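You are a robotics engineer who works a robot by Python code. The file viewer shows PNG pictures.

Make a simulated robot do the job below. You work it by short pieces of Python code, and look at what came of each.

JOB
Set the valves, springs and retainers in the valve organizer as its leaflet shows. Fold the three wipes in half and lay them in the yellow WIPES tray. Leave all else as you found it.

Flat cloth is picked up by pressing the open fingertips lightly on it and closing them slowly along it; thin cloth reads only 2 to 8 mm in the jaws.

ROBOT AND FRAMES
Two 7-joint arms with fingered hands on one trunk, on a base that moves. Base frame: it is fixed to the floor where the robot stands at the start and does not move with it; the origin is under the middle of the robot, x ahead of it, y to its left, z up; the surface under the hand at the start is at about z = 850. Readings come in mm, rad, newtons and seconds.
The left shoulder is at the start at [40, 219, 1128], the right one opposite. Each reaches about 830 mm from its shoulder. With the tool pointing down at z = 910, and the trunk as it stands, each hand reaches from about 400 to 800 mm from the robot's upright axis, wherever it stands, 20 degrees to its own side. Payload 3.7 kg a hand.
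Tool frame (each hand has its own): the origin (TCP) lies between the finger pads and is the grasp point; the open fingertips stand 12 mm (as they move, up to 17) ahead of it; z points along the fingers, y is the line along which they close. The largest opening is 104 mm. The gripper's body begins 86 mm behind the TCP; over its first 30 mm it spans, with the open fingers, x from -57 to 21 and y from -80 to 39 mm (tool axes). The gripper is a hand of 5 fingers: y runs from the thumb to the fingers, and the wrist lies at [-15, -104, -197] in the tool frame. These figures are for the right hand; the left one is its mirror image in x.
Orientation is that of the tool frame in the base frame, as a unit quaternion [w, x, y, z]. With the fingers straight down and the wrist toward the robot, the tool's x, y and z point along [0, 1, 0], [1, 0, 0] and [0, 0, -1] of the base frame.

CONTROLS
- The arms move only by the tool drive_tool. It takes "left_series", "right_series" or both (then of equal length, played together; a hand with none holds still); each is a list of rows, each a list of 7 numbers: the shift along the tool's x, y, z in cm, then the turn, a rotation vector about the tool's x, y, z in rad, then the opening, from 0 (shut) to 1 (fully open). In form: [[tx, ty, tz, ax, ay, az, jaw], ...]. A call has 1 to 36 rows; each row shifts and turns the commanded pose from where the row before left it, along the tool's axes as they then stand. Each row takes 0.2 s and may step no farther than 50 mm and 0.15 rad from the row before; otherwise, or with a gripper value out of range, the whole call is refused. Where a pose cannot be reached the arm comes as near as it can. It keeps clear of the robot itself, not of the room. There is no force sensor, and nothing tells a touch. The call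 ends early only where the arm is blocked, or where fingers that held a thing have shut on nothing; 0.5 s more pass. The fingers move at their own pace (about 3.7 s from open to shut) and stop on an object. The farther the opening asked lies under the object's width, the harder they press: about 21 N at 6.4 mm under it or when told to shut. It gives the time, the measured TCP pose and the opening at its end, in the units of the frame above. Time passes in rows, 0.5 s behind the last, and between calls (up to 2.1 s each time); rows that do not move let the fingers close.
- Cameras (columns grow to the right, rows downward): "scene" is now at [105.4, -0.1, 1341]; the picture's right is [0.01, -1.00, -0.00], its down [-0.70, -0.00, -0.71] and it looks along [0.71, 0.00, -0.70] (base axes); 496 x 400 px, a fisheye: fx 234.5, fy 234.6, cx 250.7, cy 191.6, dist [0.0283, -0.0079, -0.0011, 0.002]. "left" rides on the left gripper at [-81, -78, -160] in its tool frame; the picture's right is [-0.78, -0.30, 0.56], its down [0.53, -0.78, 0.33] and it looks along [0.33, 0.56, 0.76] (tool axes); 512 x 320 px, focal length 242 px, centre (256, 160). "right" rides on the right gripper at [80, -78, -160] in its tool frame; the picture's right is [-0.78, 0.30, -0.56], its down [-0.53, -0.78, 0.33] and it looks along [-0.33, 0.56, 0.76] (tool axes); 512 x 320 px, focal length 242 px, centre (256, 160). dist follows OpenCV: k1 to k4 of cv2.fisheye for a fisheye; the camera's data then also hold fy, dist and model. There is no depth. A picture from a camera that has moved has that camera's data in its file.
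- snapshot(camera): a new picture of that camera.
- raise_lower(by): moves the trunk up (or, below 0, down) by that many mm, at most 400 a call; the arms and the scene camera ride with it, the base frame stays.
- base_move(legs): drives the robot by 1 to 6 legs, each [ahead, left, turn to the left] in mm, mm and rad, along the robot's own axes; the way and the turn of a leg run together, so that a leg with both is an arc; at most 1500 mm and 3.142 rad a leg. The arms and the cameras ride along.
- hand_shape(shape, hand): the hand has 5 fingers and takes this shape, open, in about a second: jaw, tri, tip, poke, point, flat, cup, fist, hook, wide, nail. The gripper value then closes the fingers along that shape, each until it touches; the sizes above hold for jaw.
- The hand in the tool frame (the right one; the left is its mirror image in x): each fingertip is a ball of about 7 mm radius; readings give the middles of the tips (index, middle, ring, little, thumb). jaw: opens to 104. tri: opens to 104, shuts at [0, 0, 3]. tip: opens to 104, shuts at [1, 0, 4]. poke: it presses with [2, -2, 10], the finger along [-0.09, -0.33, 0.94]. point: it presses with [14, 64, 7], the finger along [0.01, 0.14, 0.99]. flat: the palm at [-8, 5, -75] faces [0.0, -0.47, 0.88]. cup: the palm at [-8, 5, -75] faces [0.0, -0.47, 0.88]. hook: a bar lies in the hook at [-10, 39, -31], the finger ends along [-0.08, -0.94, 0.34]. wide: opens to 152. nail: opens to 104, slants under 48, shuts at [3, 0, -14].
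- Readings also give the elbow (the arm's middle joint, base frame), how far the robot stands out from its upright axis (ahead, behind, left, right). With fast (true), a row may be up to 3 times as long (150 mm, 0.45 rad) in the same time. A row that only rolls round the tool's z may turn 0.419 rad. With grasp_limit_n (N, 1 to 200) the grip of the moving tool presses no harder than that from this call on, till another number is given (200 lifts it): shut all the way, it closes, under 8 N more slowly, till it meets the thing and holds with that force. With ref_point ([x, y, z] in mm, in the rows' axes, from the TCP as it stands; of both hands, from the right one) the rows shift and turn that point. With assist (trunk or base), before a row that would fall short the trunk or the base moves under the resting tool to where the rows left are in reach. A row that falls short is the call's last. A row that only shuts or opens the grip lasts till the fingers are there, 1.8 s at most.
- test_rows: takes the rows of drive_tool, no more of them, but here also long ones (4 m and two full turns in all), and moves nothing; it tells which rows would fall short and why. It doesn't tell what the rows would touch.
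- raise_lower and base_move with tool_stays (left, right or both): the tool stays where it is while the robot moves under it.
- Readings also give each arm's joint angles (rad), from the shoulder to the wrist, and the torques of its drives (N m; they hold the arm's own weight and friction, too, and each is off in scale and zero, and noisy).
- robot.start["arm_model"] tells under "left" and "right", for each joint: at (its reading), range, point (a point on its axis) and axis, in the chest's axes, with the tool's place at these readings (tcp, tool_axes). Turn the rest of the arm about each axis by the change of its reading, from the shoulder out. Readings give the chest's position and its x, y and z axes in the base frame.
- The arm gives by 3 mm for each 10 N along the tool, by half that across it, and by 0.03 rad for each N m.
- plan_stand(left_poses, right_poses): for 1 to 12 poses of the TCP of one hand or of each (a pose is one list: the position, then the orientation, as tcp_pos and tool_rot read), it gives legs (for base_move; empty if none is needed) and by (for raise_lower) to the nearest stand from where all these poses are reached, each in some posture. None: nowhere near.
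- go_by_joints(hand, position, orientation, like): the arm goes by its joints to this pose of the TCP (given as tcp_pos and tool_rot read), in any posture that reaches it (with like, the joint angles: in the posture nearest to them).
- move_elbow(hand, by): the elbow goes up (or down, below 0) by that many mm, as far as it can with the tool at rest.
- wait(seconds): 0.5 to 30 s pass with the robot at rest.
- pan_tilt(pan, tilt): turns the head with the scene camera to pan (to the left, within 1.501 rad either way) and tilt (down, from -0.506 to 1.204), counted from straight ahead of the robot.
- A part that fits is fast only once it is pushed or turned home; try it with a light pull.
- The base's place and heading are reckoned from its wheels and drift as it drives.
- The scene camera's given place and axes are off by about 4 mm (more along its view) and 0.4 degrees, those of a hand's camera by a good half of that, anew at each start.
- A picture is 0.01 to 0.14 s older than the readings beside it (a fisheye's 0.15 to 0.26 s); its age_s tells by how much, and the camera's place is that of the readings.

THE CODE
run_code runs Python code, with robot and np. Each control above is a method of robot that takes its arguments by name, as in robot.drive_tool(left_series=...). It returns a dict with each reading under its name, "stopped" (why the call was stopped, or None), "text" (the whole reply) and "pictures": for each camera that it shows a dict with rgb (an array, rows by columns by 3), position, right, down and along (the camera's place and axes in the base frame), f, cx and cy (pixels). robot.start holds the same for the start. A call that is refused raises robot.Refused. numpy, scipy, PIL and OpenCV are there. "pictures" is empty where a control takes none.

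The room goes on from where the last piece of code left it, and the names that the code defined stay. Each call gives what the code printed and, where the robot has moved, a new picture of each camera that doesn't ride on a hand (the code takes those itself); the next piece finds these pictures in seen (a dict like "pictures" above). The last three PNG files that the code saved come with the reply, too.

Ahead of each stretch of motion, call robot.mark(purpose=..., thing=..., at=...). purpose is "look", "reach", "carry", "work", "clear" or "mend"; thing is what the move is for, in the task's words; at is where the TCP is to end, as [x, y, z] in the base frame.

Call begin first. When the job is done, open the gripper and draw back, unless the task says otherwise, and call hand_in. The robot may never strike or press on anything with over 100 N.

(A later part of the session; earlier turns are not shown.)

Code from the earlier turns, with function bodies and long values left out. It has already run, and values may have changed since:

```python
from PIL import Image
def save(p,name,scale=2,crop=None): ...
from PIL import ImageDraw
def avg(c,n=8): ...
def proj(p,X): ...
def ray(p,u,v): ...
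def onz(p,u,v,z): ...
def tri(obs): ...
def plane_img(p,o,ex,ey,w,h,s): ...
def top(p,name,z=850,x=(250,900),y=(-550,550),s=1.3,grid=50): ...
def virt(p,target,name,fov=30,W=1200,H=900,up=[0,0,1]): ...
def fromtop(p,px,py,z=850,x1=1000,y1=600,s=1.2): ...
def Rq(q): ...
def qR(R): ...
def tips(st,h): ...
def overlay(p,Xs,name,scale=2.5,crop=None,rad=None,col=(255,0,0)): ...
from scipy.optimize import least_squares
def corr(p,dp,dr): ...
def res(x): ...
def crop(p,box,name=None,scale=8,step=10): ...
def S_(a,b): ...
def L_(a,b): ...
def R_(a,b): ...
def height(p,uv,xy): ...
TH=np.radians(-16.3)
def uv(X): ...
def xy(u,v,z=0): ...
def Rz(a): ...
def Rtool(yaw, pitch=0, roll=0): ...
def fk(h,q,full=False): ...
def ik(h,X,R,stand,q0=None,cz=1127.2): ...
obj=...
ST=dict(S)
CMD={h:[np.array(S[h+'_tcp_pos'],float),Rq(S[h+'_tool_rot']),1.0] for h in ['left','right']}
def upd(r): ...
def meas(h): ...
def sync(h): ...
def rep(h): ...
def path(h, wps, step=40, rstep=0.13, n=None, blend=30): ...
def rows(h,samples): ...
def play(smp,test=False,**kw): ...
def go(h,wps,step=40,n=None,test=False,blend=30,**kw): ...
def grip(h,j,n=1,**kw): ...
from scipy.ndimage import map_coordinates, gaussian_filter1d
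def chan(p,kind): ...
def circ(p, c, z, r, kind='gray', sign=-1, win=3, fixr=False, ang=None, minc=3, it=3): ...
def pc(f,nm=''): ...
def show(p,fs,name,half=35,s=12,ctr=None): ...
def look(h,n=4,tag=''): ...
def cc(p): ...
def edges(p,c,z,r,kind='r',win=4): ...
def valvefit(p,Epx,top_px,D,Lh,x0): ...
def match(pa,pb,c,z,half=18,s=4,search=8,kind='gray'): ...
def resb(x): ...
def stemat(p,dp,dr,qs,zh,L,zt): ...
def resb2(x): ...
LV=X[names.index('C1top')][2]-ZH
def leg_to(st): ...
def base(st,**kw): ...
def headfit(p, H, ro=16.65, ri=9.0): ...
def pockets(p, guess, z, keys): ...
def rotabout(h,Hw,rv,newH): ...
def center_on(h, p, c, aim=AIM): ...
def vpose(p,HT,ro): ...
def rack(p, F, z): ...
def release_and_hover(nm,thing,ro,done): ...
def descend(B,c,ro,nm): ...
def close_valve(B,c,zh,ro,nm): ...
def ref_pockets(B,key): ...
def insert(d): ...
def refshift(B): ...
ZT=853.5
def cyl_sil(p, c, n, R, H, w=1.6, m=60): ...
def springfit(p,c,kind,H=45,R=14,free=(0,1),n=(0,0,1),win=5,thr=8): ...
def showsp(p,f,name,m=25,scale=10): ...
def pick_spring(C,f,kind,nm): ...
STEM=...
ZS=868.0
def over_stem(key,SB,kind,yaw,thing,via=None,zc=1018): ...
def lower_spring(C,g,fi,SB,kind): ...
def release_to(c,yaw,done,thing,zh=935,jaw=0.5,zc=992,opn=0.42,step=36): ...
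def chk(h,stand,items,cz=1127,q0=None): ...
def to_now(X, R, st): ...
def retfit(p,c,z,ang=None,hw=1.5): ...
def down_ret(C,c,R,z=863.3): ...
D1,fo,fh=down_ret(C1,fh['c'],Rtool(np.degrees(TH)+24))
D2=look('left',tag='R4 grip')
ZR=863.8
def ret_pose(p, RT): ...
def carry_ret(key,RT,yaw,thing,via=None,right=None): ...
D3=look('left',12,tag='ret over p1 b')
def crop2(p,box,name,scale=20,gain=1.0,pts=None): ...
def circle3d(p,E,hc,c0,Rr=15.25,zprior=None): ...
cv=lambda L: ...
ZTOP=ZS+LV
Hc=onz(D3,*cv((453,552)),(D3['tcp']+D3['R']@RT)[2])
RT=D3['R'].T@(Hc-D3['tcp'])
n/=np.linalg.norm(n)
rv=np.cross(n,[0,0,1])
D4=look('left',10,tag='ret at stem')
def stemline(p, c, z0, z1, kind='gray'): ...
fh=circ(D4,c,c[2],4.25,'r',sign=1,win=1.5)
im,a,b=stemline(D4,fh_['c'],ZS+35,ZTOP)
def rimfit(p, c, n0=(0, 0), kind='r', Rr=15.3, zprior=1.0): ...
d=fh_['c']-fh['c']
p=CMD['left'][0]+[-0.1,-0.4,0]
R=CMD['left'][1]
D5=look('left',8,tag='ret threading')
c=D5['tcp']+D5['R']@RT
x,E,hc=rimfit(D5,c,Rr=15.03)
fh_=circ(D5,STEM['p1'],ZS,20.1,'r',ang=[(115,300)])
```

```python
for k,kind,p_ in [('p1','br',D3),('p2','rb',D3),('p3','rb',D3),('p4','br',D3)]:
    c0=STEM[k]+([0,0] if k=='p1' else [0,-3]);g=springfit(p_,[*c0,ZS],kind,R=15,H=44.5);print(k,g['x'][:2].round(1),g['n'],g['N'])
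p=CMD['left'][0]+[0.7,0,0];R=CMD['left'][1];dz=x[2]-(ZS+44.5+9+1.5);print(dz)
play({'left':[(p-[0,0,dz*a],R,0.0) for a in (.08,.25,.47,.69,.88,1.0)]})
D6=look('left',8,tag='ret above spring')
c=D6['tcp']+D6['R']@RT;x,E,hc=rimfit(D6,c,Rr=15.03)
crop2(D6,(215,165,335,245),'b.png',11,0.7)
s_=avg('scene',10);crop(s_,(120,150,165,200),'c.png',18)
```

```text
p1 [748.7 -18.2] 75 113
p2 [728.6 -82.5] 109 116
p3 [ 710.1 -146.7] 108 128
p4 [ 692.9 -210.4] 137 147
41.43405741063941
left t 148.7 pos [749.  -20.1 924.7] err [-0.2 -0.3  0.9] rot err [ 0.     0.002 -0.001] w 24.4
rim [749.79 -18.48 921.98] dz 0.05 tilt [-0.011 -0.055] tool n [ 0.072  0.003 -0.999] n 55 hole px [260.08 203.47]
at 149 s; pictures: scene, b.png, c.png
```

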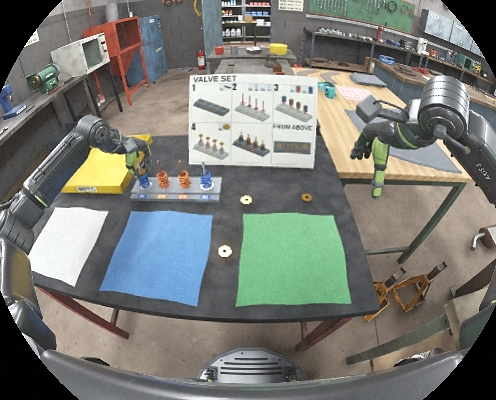

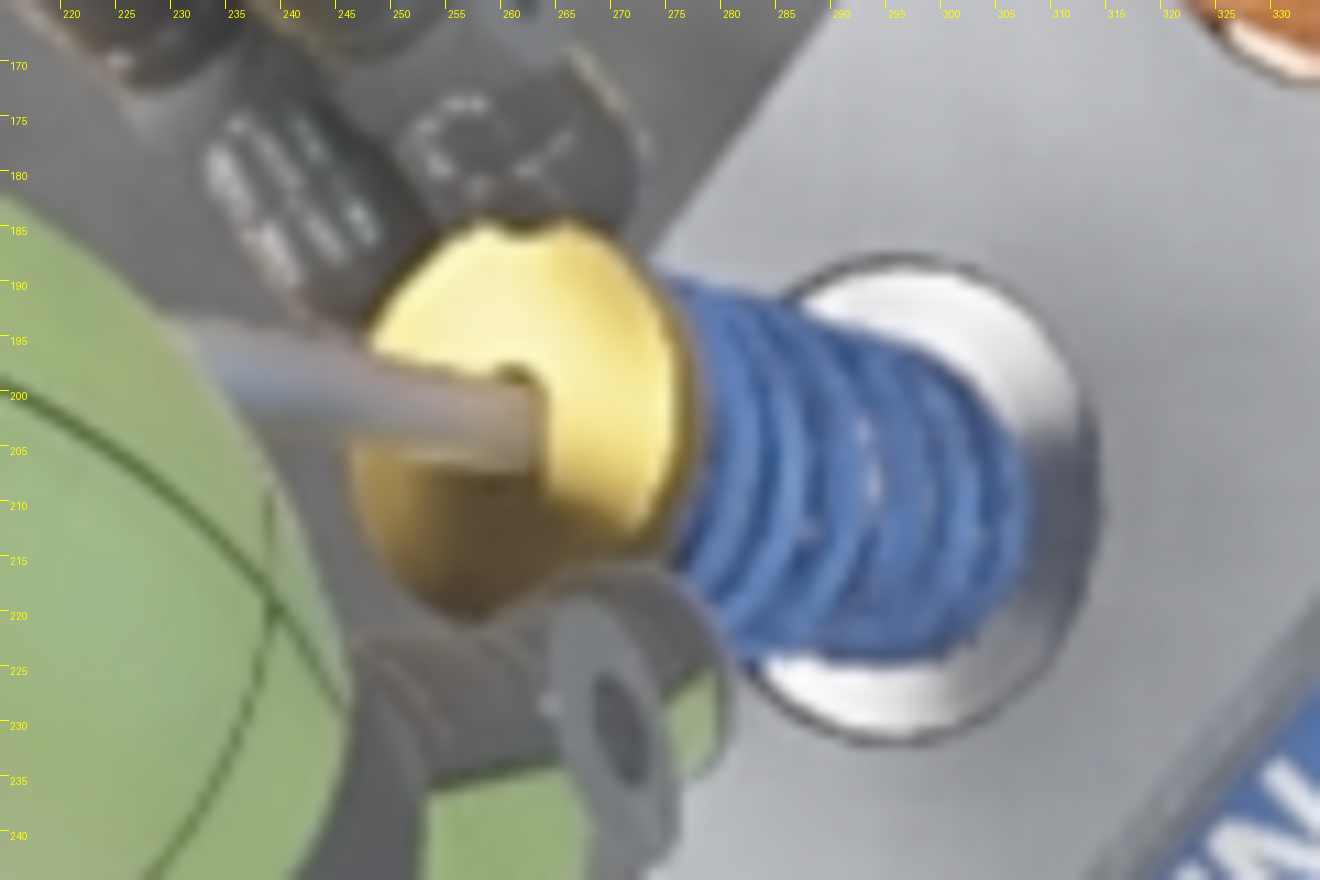

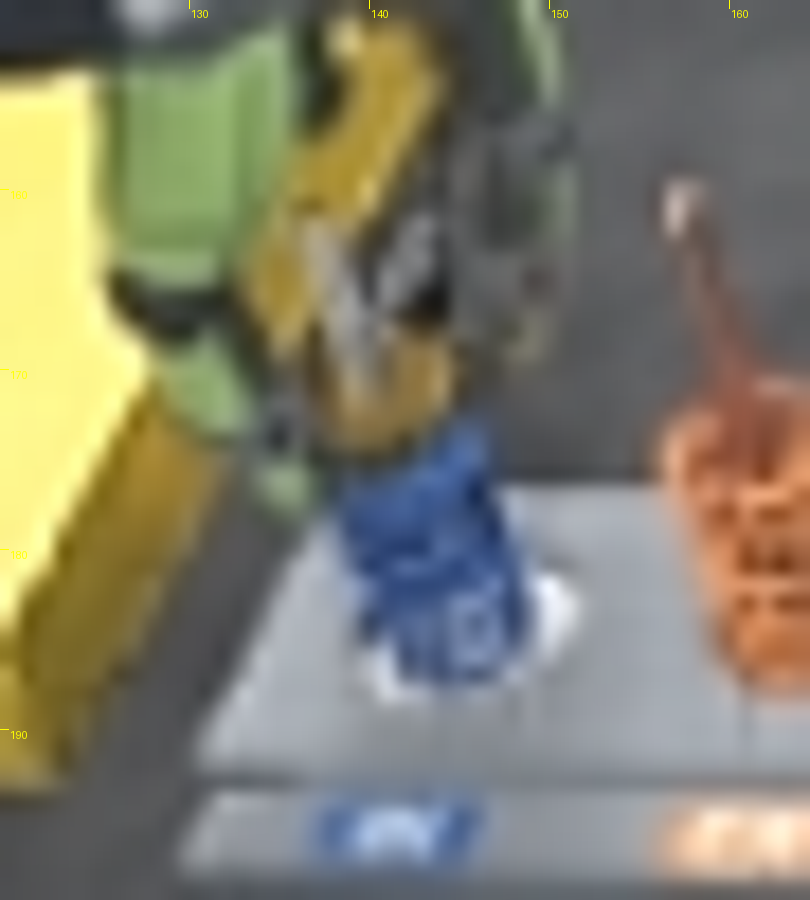

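```python
p=CMD['left'][0]+[-0.7,0,0];R=CMD['left'][1]
play({'left':[(p-[0,0,a],R,0.0) for a in (2,4,5.5)]})
D7=look('left',6,tag='ret seated');x,E,hc=rimfit(D7,D7['tcp']+D7['R']@RT,Rr=15.03)
p=CMD['left'][0]
robot.mark(purpose='clear',thing='retainer on the left IN valve',at=[float(p[0]),float(p[1]),990])
grip('left',0.42)
go('left',[([p[0],p[1]+1,990],Rtool(-36),0.45)],step=22)
D8=look('left',8,tag='ret1 done');save(D8,'a.png',2.5);crop2(D8,(255,180,345,250),'b.png',14,0.7)
s_=avg('scene',10);crop(s_,(125,150,225,200),'c.png',14)
```

```text
left t 149.7 pos [748.2 -20.6 920.7] err [-0.3 -0.8  2.4] rot err [-0.002  0.001 -0.001] w 24.6
rim [749.76 -18.49 918.02] dz 0.09 tilt [-0.039 -0.001] tool n [ 0.098 -0.049 -0.995] n 51 hole px [259.12 203.49]
left t 151.0 pos [748.4 -20.1 919.1] err [-0.1 -0.3  0.8] rot err [ 0.     0.002 -0.001] w 44.6
left t 152.4 pos [747.3 -19.5 991.4] err [-1.2 -0.7  1.4] rot err [-0.001  0.002 -0.003] w 46.4
at 152 s; pictures: scene, a.png, b.png, c.png
```

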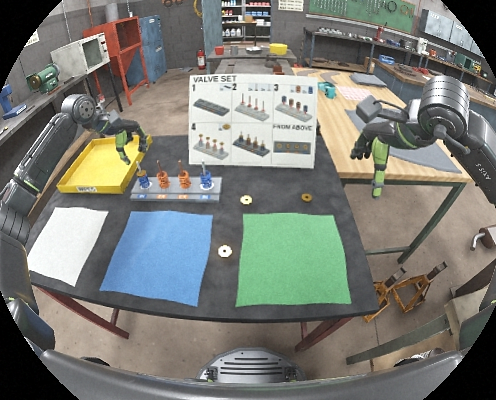

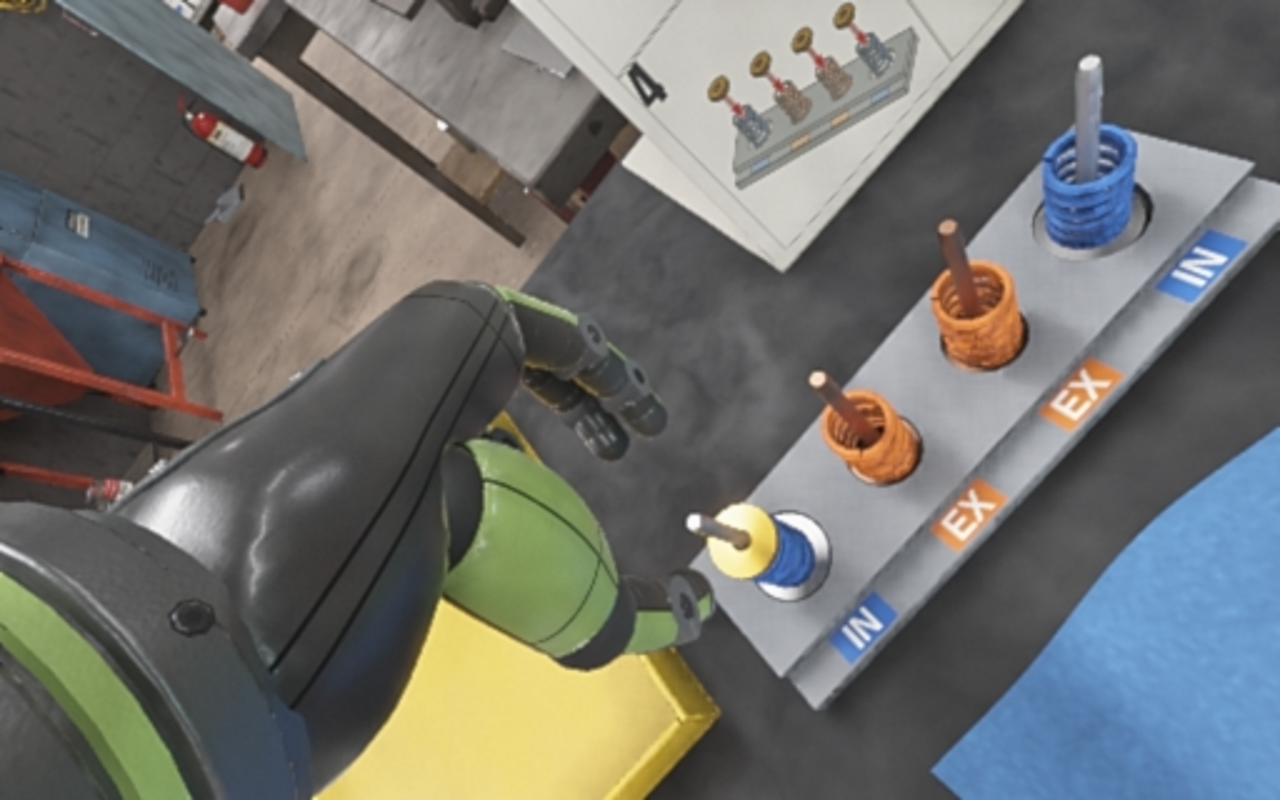

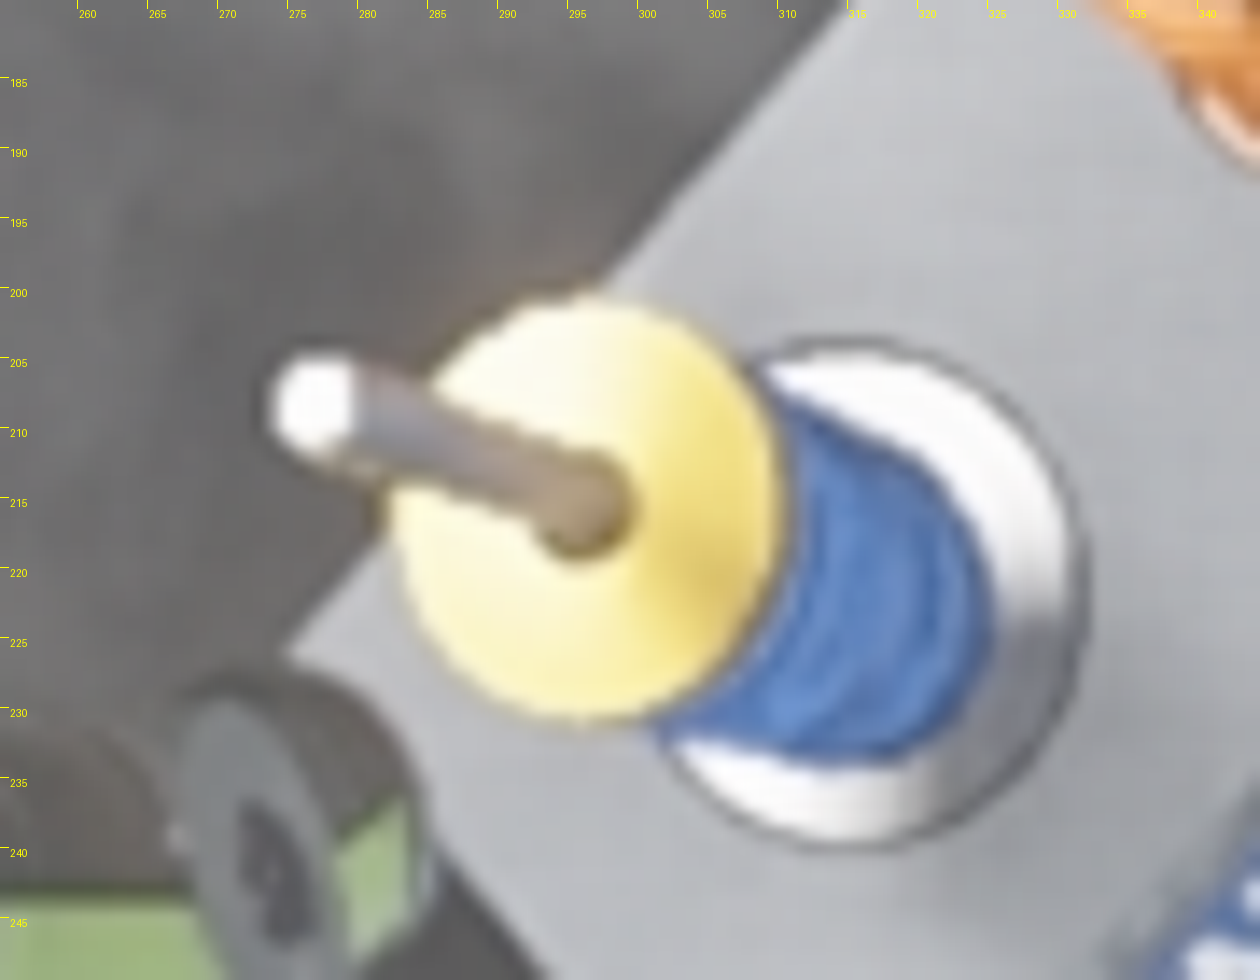

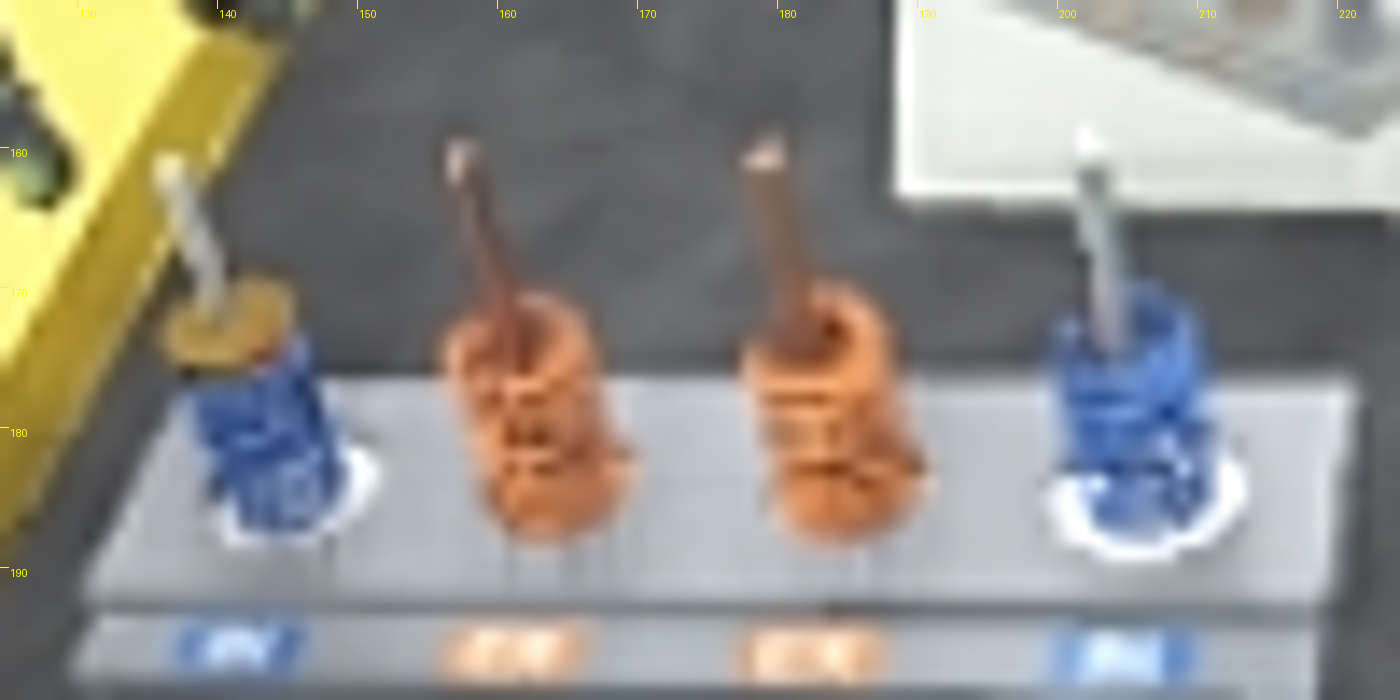

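```python
fh_=circ(D8,STEM['p1'],ZS,20.1,'r',ang=[(115,300)]);pc(fh_,'p1 head')
ff=circ(D8,fh_['c'],916,15.1,'yel');pc(ff,'flange');print('flange z',height(D8,proj(D8,[*ff['c'],916]),fh_['c']))
def stemtop(p,c,z,kind='gray'):
    f=circ(p,c,z,3.2,kind,win=1.8,minc=5);return f
ft=stemtop(D8,fh_['c'],ZTOP);pc(ft,'top');print('top z',height(D8,proj(D8,[*ft['c'],ZTOP]),fh_['c']))
STEM['p1']=fh_['c']
for k,(a,b) in dict(p2=(818,379),p3=(948,228),p4=(1089,63)).items():
    g_=onz(D8,a/2.5-.5,b/2.5-.5,ZTOP);f=stemtop(D8,g_,ZTOP,'r');pc(f,k);print(g_[:2].round(1));STEM[k]=g_[:2]
s2=avg('scene');
for k,(a,b) in dict(R1=(225.3,251.8),R2=(246.5,200),R3=(306.5,197.7)).items():
    g_=onz(s2,a,b,859);f=circ(s2,g_,859,15.5,'r');print(k,uv(f['c']).round(1),uv(obj[k]).round(1))
```

```text
p1 head c [748.98 -18.97] z 868.0 d 40.44 n 60 / 62 rms 0.21
flange c [750.09 -18.79] z 916 d 32.69 n 57 / 90 rms 0.17
flange z (np.float64(918.25), np.float64(0.012834109390699894))
top c [749.13 -18.41] z 958.4897309998906 d 5.92 n 90 / 90 rms 0.15
top z (np.float64(958.75), np.float64(0.5934074156201442))
p2 c [730.   -83.62] z 958.4897309998906 d 5.63 n 90 / 90 rms 0.08
[729.9 -83.7]
p3 c [ 711.72 -147.42] z 958.4897309998906 d 5.36 n 90 / 90 rms 0.09
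[ 711.5 -147.2]
p4 c [ 693.08 -211.16] z 958.4897309998906 d 5.6 n 90 / 90 rms 0.09
[ 693.2 -211.2]
R1 [510.3 -78.2] [505.4 -75.1]
R2 [ 680.1 -124.4] [ 670.4 -121.6]
R3 [ 691.7 -300.3] [ 679.6 -294. ]
at 152 s; pictures: none, as the robot has not moved
```

```python
def hover_ret(c,yaw,thing,right=None):
    robot.mark(purpose='reach',thing=thing,at=[float(c[0]),float(c[1]),865])
    p=CMD['left'][0];d=np.r_[c,0]-p;d[2]=0
    smp={'left':path('left',[(p+d*0.75+[0,0,-3],None,0.45),([c[0],c[1],912],Rtool(yaw),0.45)],step=32,blend=45)}
    if right is not None: smp['right']=path('right',right,n=len(smp['left']))
    play(smp)
    C=look('left',tag='hover '+thing);save(C,'a.png',2.5)
    g_=np.r_[c,ZR];best=None
    I=chan(C,'yel');q=proj(C,g_).astype(int);w=I[q[1]-25:q[1]+26,q[0]-25:q[0]+26];m=w>0.5*w.max();yy,xx=np.nonzero(m)
    g_=onz(C,xx.mean()+q[0]-25,yy.mean()+q[1]-25,ZR)
    fo,fh=retfit(C,g_,ZR);pc(fo,'out');pc(fh,'hole');x,E,hc=rimfit(C,np.r_[fh['c'],ZR],Rr=15.1,zprior=100);return C,fh
ZR=862.3
C1,fh=hover_ret(xy(505,-77)[:2],np.degrees(TH)-30,'retainer between the blue and green wipes')
```

```text
left t 156.1 pos [ 463.  -215.4  913. ] err [-0.1  0.2  1. ] rot err [ 0.003 -0.001  0.004] w 46.4
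out c [ 458.02 -218.69] z 862.3 d 27.39 n 3 / 90 rms 0.06
hole c [ 458.69 -219.55] z 862.3 d 11.84 n 26 / 90 rms 0.2
rim [ 420.58 -217.5   935.64] dz 73.34 tilt [-0.288 -1.197] tool n [-1.036  0.661 -1.003] n 17 hole px [293.51 208.41]
at 156 s; pictures: scene, a.png
```

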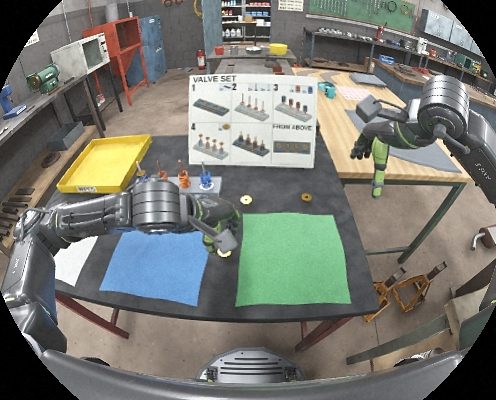

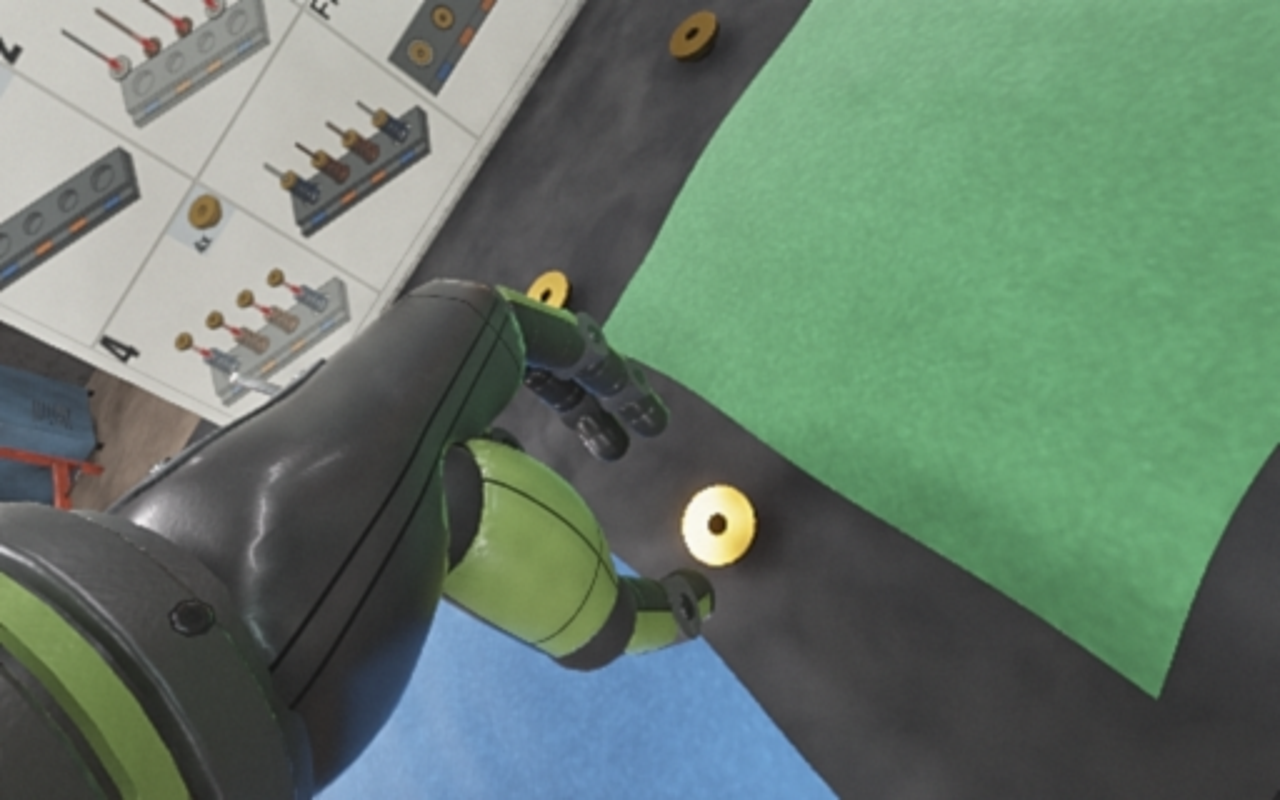

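```python
def retfit(p,c,z,ang=None,hw=1.8):
    fo=circ(p,c,z,15.1,'r',ang=ang);fh=circ(p,fo['c'],z,4.2,'r',sign=1,win=hw);return fo,fh
g_=onz(C1,717/2.5-.5,524/2.5-.5,ZR);fo,fh=retfit(C1,g_,ZR);pc(fo,'out');pc(fh,'hole');print(uv(fh['c']))
print('blue edge',uv(onz(C1,703/2.5,636/2.5,ZT)),uv(onz(C1,617/2.5,553/2.5,ZT)),'green edge',uv(onz(C1,700/2.5,398/2.5,ZT)),uv(onz(C1,800/2.5,470/2.5,ZT)))
print('R3',uv(onz(C1,693/2.5-.5,34/2.5-.5,ZR)),'R2',uv(onz(C1,548/2.5-.5,294/2.5-.5,ZR)))
if fo['n']>70:
    D1,fo,fh=down_ret(C1,fh['c'],CMD['left'][1],z=862.8)
```

```text
out c [ 465.62 -216.74] z 862.3 d 31.02 n 85 / 90 rms 0.16
hole c [ 465.61 -216.83] z 862.3 d 8.18 n 90 / 90 rms 0.11
[507.7562 -77.4319]
blue edge [491.7208 -38.2279] [545.9049 -39.0955] green edge [ 551.9723 -116.7555] [ 494.0885 -112.0833]
R3 [ 685.5328 -294.7468] R2 [ 674.2521 -124.4023]
left t 157.6 pos [ 464.5 -216.3  864. ] err [-0.5  0.   1.2] rot err [ 0.003 -0.001  0.004] w 44.0
out c [ 465.11 -217.69] z 862.3 d 30.45 n 55 / 90 rms 0.15
hole c [ 465.07 -217.05] z 862.3 d 8.57 n 89 / 90 rms 0.15
in tool [-0.11  0.94  1.7 ] [[-9.8, 27.6, 3.6], [9.5, 28.9, 4.4], [25.1, -7.0, -54.8], [37.2, -8.2, -61.7], [0.0, -29.7, 3.3]] [10.43, 1.72, 5.51, 2.06, -0.3, 0.36, 0.05]
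parallax (array([ 467.2547, -216.9777,  859.2716]), [0.1, 0.1])
at 158 s; pictures: scene, b.png
```

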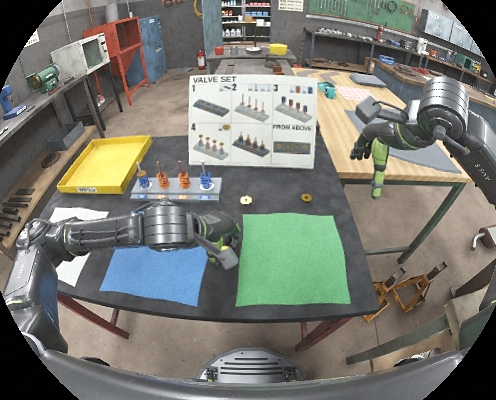

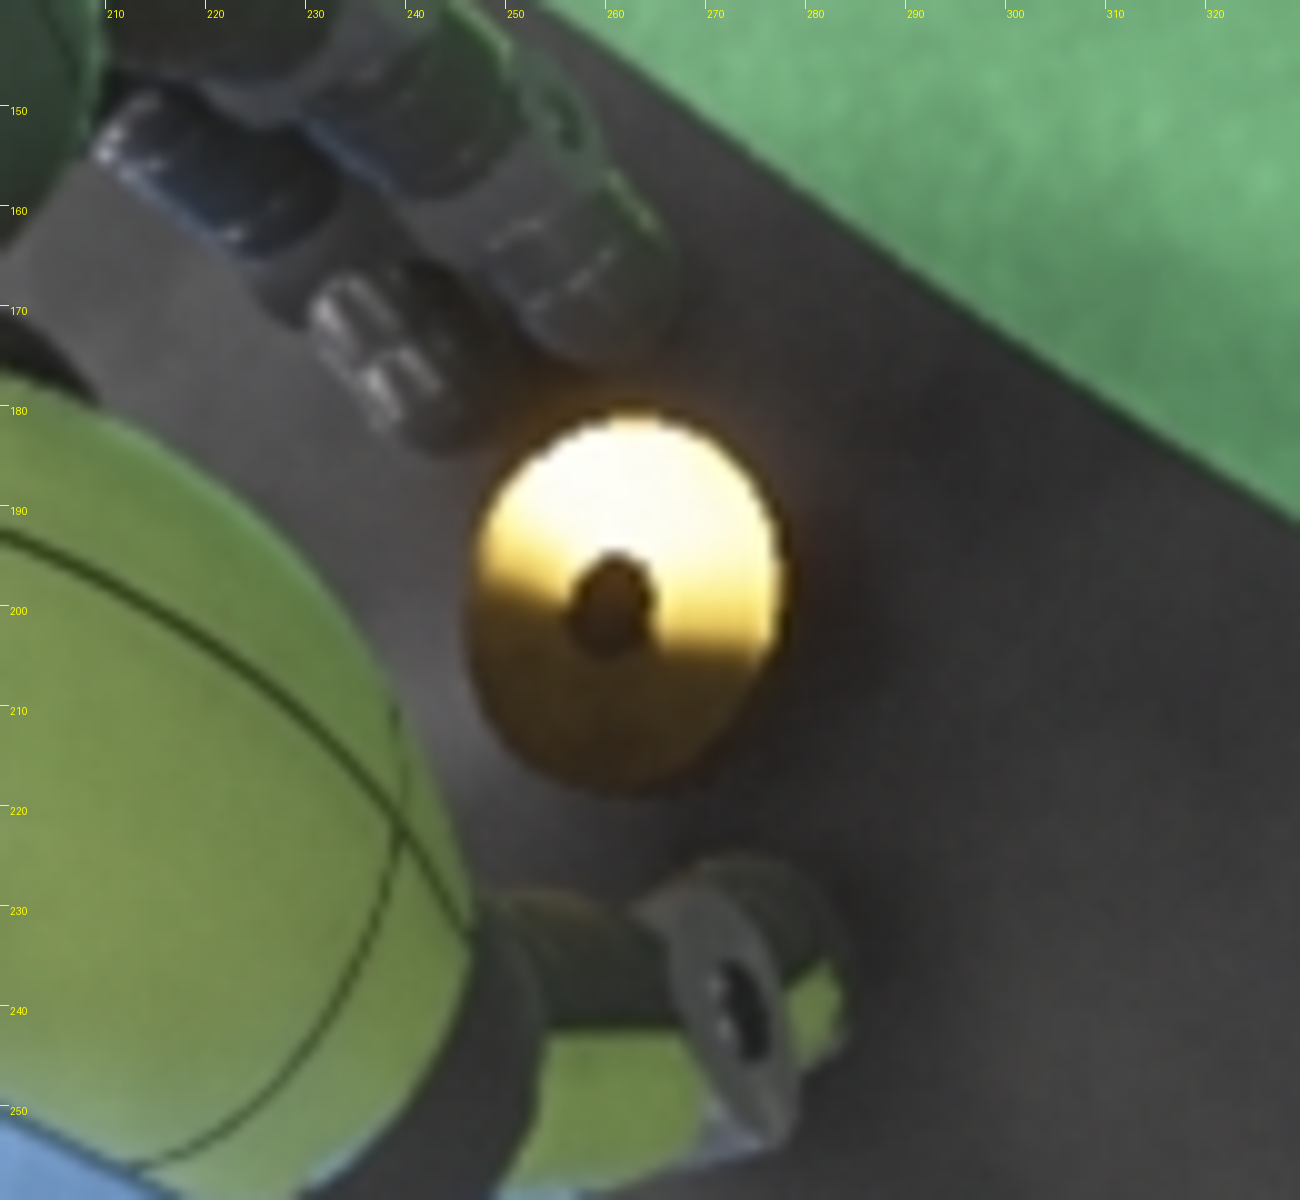

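```python
def close_ret(dz=0.0,dx=0.0):
    R=CMD['left'][1];p=CMD['left'][0]+R@np.array([dx,0,0])+[0,0,dz]
    play({'left':[(p,R,0.33),(p,R,0.0),(p,R,0.0)]},grasp_limit_n=6)
    D=look('left',8,tag='ret grip');print(ST['left_fingertips']);crop2(D,(238,176,298,230),'c.png',16,0.6);return D
def carry_ret(key,RT,yaw,thing,via=None):
    p=CMD['left'][0];R=Rtool(yaw);c=np.r_[STEM[key],0]-R@np.r_[RT[:2],0]
    robot.mark(purpose='carry',thing=thing,at=[float(c[0]),float(c[1]),920])
    R1=CMD['left'][1];smp=[(p+[0,0,a],R1,0.0) for a in (5,13,25)]
    old=CMD['left'];CMD['left']=[p+[0,0,25],R1,0.0]
    d=c-p;d[2]=0;d/=np.linalg.norm(d)
    smp+=path('left',[(np.r_[p[:2]+d[:2]*25,998] if via is None else via,None,0.0),([c[0],c[1],998],R,0.0)],step=30,blend=45);CMD['left']=old
    play({'left':smp});C=look('left',12,tag='ret over '+key);save(C,'a.png',2.5);return C
D2=close_ret(-0.8)
if 21<ST['left_width']<31:
    D3=carry_ret('p2',np.array([0.5,0.5,2.5]),-38,'retainer onto the left EX valve')
    crop2(D3,(238,176,308,230),'b.png',20,0.6);print(ST['left_fingertips'])
```

```text
left t 159.1 pos [ 465.3 -216.7  863.5] err [ 0.3 -0.4  1.5] rot err [ 0.001 -0.002  0.004] w 28.8
[[-8.8, 20.2, 4.3], [9.2, 21.6, 2.2], [23.7, -6.9, -64.5], [36.1, -7.1, -70.1], [-0.8, -18.3, 2.6]]
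left t 163.0 pos [728.7 -83.1 999.1] err [-0.5  0.7  1.1] rot err [ 0.001 -0.002 -0.004] w 27.2
[[-8.6, 19.9, 4.1], [10.0, 20.6, 2.6], [25.1, -4.3, -65.8], [36.4, -6.1, -71.6], [-0.8, -18.3, 2.6]]
at 163 s; pictures: scene, c.png, a.png, b.png
```

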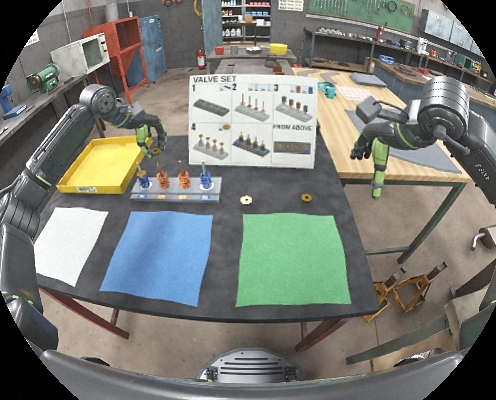

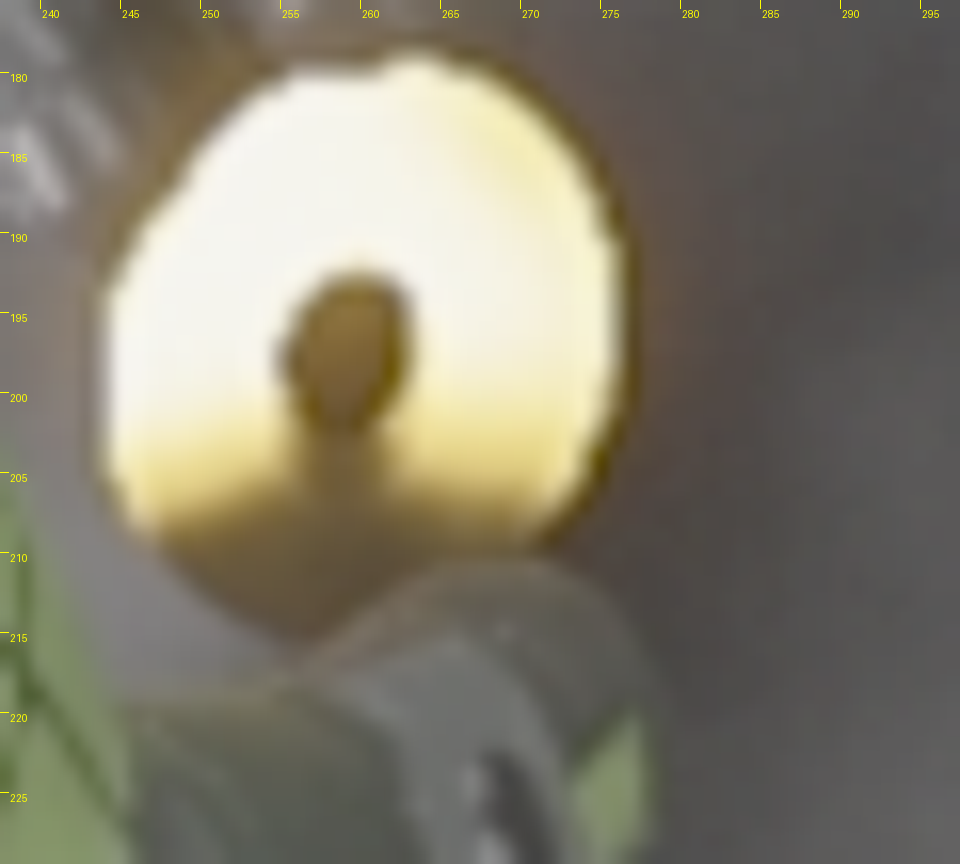

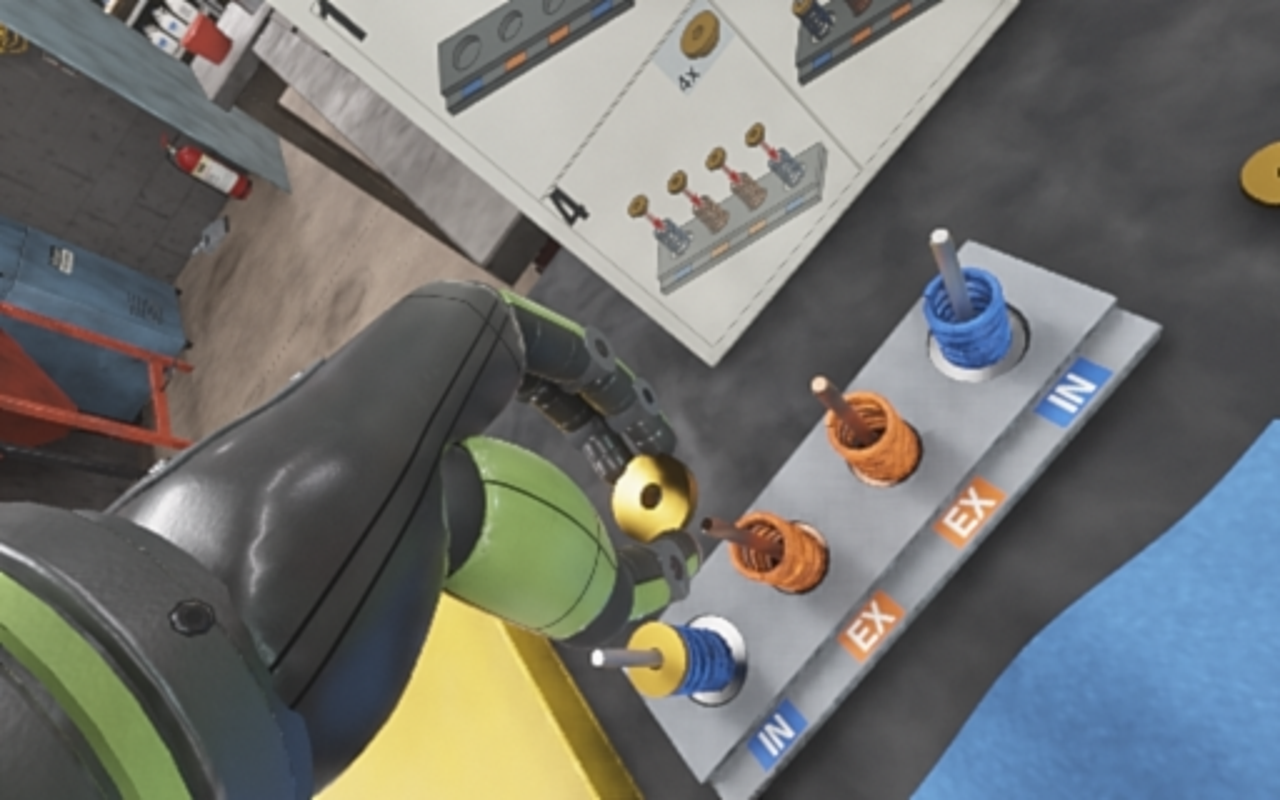

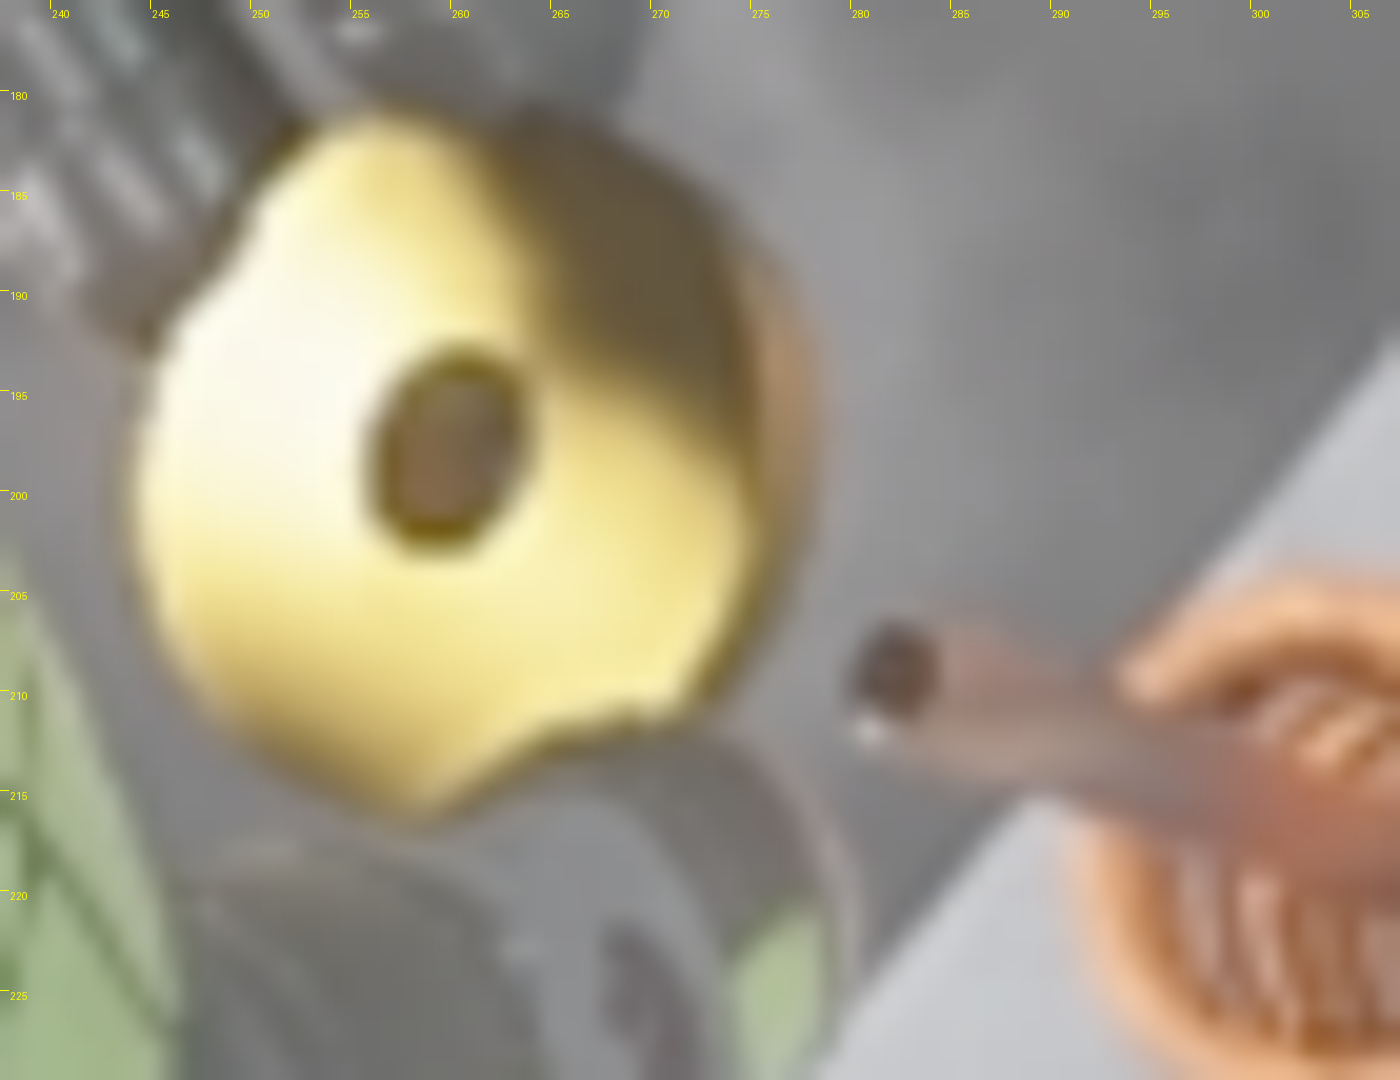

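```python
RT=np.array([0.3,2.5,2.7]);c=D3['tcp']+D3['R']@RT
x,E,hc=rimfit(D3,c,Rr=15.1,zprior=100);x,E,hc=rimfit(D3,c,Rr=15.1,zprior=0.5)
Em=cv([(380,108),(300,148),(240,230),(160,350),(135,500),(150,620),(215,725),(320,800),(400,828),(690,700),(730,625),(752,530),(757,420),(745,310),(715,215),(650,145),(570,110)])
xm=circle3d(D3,Em,hc,c,Rr=15.3);xm=circle3d(D3,Em,hc,c,Rr=15.3,zprior=0.5)
Hc=onz(D3,*hc,c[2]);RT=D3['R'].T@(Hc-D3['tcp']);print('RT',RT)
def stems(p,keys):
    out={}
    for k in keys:
        f=circ(p,STEM[k],ZTOP,2.9,'r',win=2,minc=5);pc(f,k);out[k]=f['c']
    return out
print(stems(D3,['p1','p3','p4']),{k:v.round(2) for k,v in STEM.items()})
T2=onz(D3,*cv((893,672)),ZTOP);print('p2 tip',T2)
im,a,b=stemline(D3,T2[:2],ZS+40,ZTOP+8);im.save('a.png');print(a,b)
crop2(D3,(238,176,298,230),'b.png',20,0.6,pts=E)
```

```text
rim [740.72 -84.32 983.78] dz -12.62 tilt [-0.137 -0.177] tool n [-0.222  0.003 -1.   ] n 34 hole px [259.87 198.05]
rim [732.16 -86.18 996.39] dz -0.01 tilt [ 0.002 -0.143] tool n [-0.109  0.091 -1.   ] n 32 hole px [259.87 198.05]
centre [732.69 -84.93 995.29] tool [1.02 4.27 3.81] n [-0.073  0.042] n tool [-0.01  -0.082 -1.   ] sd [1.04  0.146 1.462 0.024 0.027] cost 9.5
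centre [731.99 -85.   996.29] tool [0.54 3.76 2.81] n [-0.06   0.046] n tool [ 0.    -0.075 -1.   ] sd [0.374 0.111 0.493 0.017 0.025] cost 9.8
RT [0.2197 3.6115 2.7008]
p1 c [749.42 -17.97] z 958.4897309998906 d 5.77 n 90 / 90 rms 0.13
p3 c [ 711.86 -146.88] z 958.4897309998906 d 5.61 n 90 / 90 rms 0.08
p4 c [ 693.18 -210.42] z 958.4897309998906 d 5.55 n 89 / 90 rms 0.12
{'p1': array([749.4175, -17.9697]), 'p3': array([ 711.8578, -146.8811]), 'p4': array([ 693.1782, -210.4203])} {'p1': array([748.98, -18.97]), 'p2': array([729.9 , -83.69]), 'p3': array([ 711.48, -147.17]), 'p4': array([ 693.22, -211.19])}
p2 tip [730.2219 -83.1462 958.4897]
[0.9934 0.1146 0.    ] [ 0.1146 -0.9934  0.    ]
at 163 s; pictures: a.png, b.png
```

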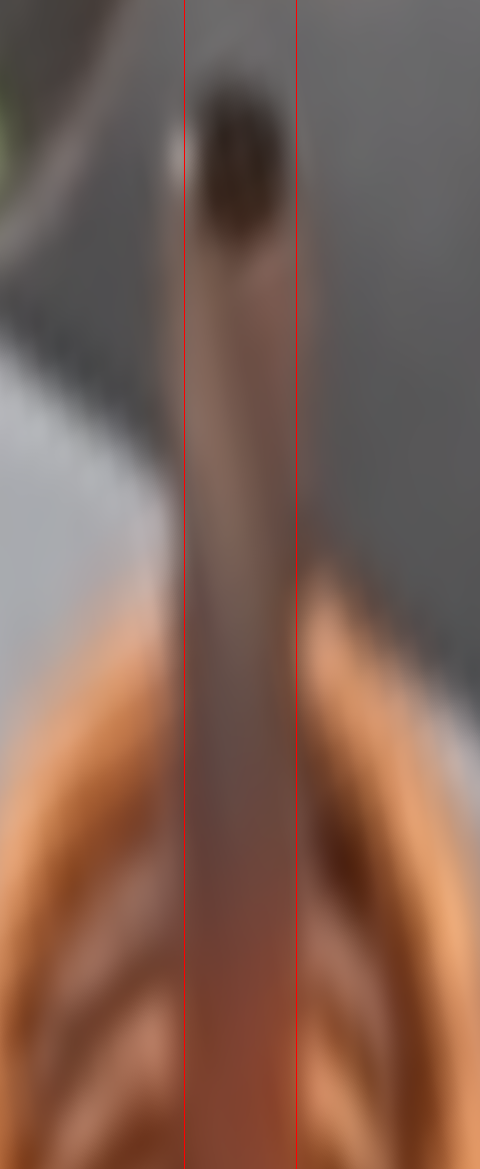

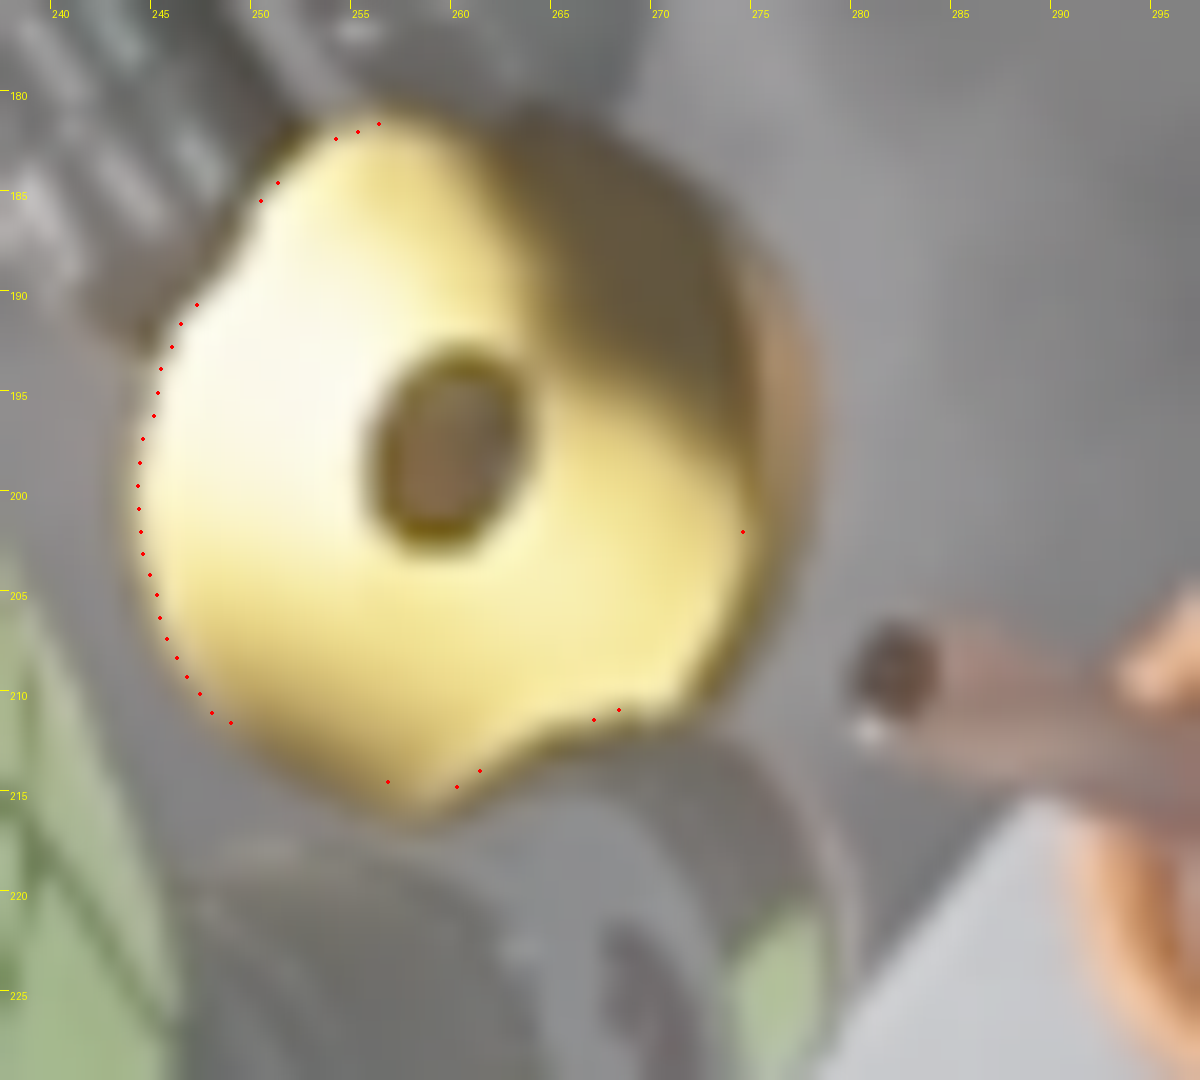

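```python
cur=stems(D3,['p1','p3','p4']);cur['p2']=T2[:2].copy();STEM.update(cur)
def to_stem(key,Hc,nxy,frac=1.0):
    n=np.array([nxy[0]*frac,nxy[1]*frac,1]);n/=np.linalg.norm(n);rv=np.cross(n,[0,0,1])
    p,R=rotabout('left',Hc,rv,np.r_[STEM[key],ZTOP+9+4])
    go('left',[(p,R,0.0)],n=4)
    return look('left',10,tag='ret at stem '+key)
def align(D,key,RT,refs):
    c=D['tcp']+D['R']@RT;fh=circ(D,c,c[2],4.25,'r',sign=1,win=1.8);pc(fh,'hole');print('hole px',proj(D,[*fh['c'],c[2]]).round(2),'tool',(D['R'].T@(np.r_[fh['c'],c[2]]-D['tcp'])).round(2))
    s=stems(D,refs);sh=np.array([s[k]-STEM[k] for k in refs]);print('shifts',sh.round(2))
    T=STEM[key]+sh.mean(0);im,a,b=stemline(D,T,ZS+35,ZTOP);im.save('a.png');crop2(D,(235,176,335,240),'b.png',13,0.7)
    print('needed',(T-fh['c']).round(2),'hub over tip',round(c[2]-9-ZTOP,1));return T-fh['c'],c[2]
D4=to_stem('p2',Hc,xm[3:],0.7)
d,zc=align(D4,'p2',RT,['p1','p3'])
c=D4['tcp']+D4['R']@RT;x,E,hc4=rimfit(D4,c,Rr=15.05,zprior=100)
```

```text
p1 c [749.42 -17.97] z 958.4897309998906 d 5.77 n 90 / 90 rms 0.13
p3 c [ 711.86 -146.88] z 958.4897309998906 d 5.61 n 90 / 90 rms 0.08
p4 c [ 693.18 -210.42] z 958.4897309998906 d 5.55 n 89 / 90 rms 0.12
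left t 164.7 pos [727.3 -82.  974.1] err [-0.5 -0.2  0.9] rot err [ 0.002 -0.001 -0.003] w 27.2
hole c [729.92 -83.65] z 971.2126136414522 d 8.39 n 90 / 90 rms 0.13
hole px [259.88 198.13] tool [0.31 3.23 2.72]
p1 c [749.18 -18.06] z 958.4897309998906 d 5.71 n 90 / 90 rms 0.15
p3 c [ 711.62 -146.96] z 958.4897309998906 d 5.56 n 90 / 90 rms 0.07
shifts [[-0.24 -0.09]
 [-0.24 -0.08]]
needed [0.07 0.43] hub over tip 3.7
rim [735.32 -84.26 961.42] dz -9.79 tilt [-0.169 -0.547] tool n [-0.533  0.152 -1.01 ] n 46 hole px [259.88 198.13]
at 165 s; pictures: scene, a.png, b.png
```

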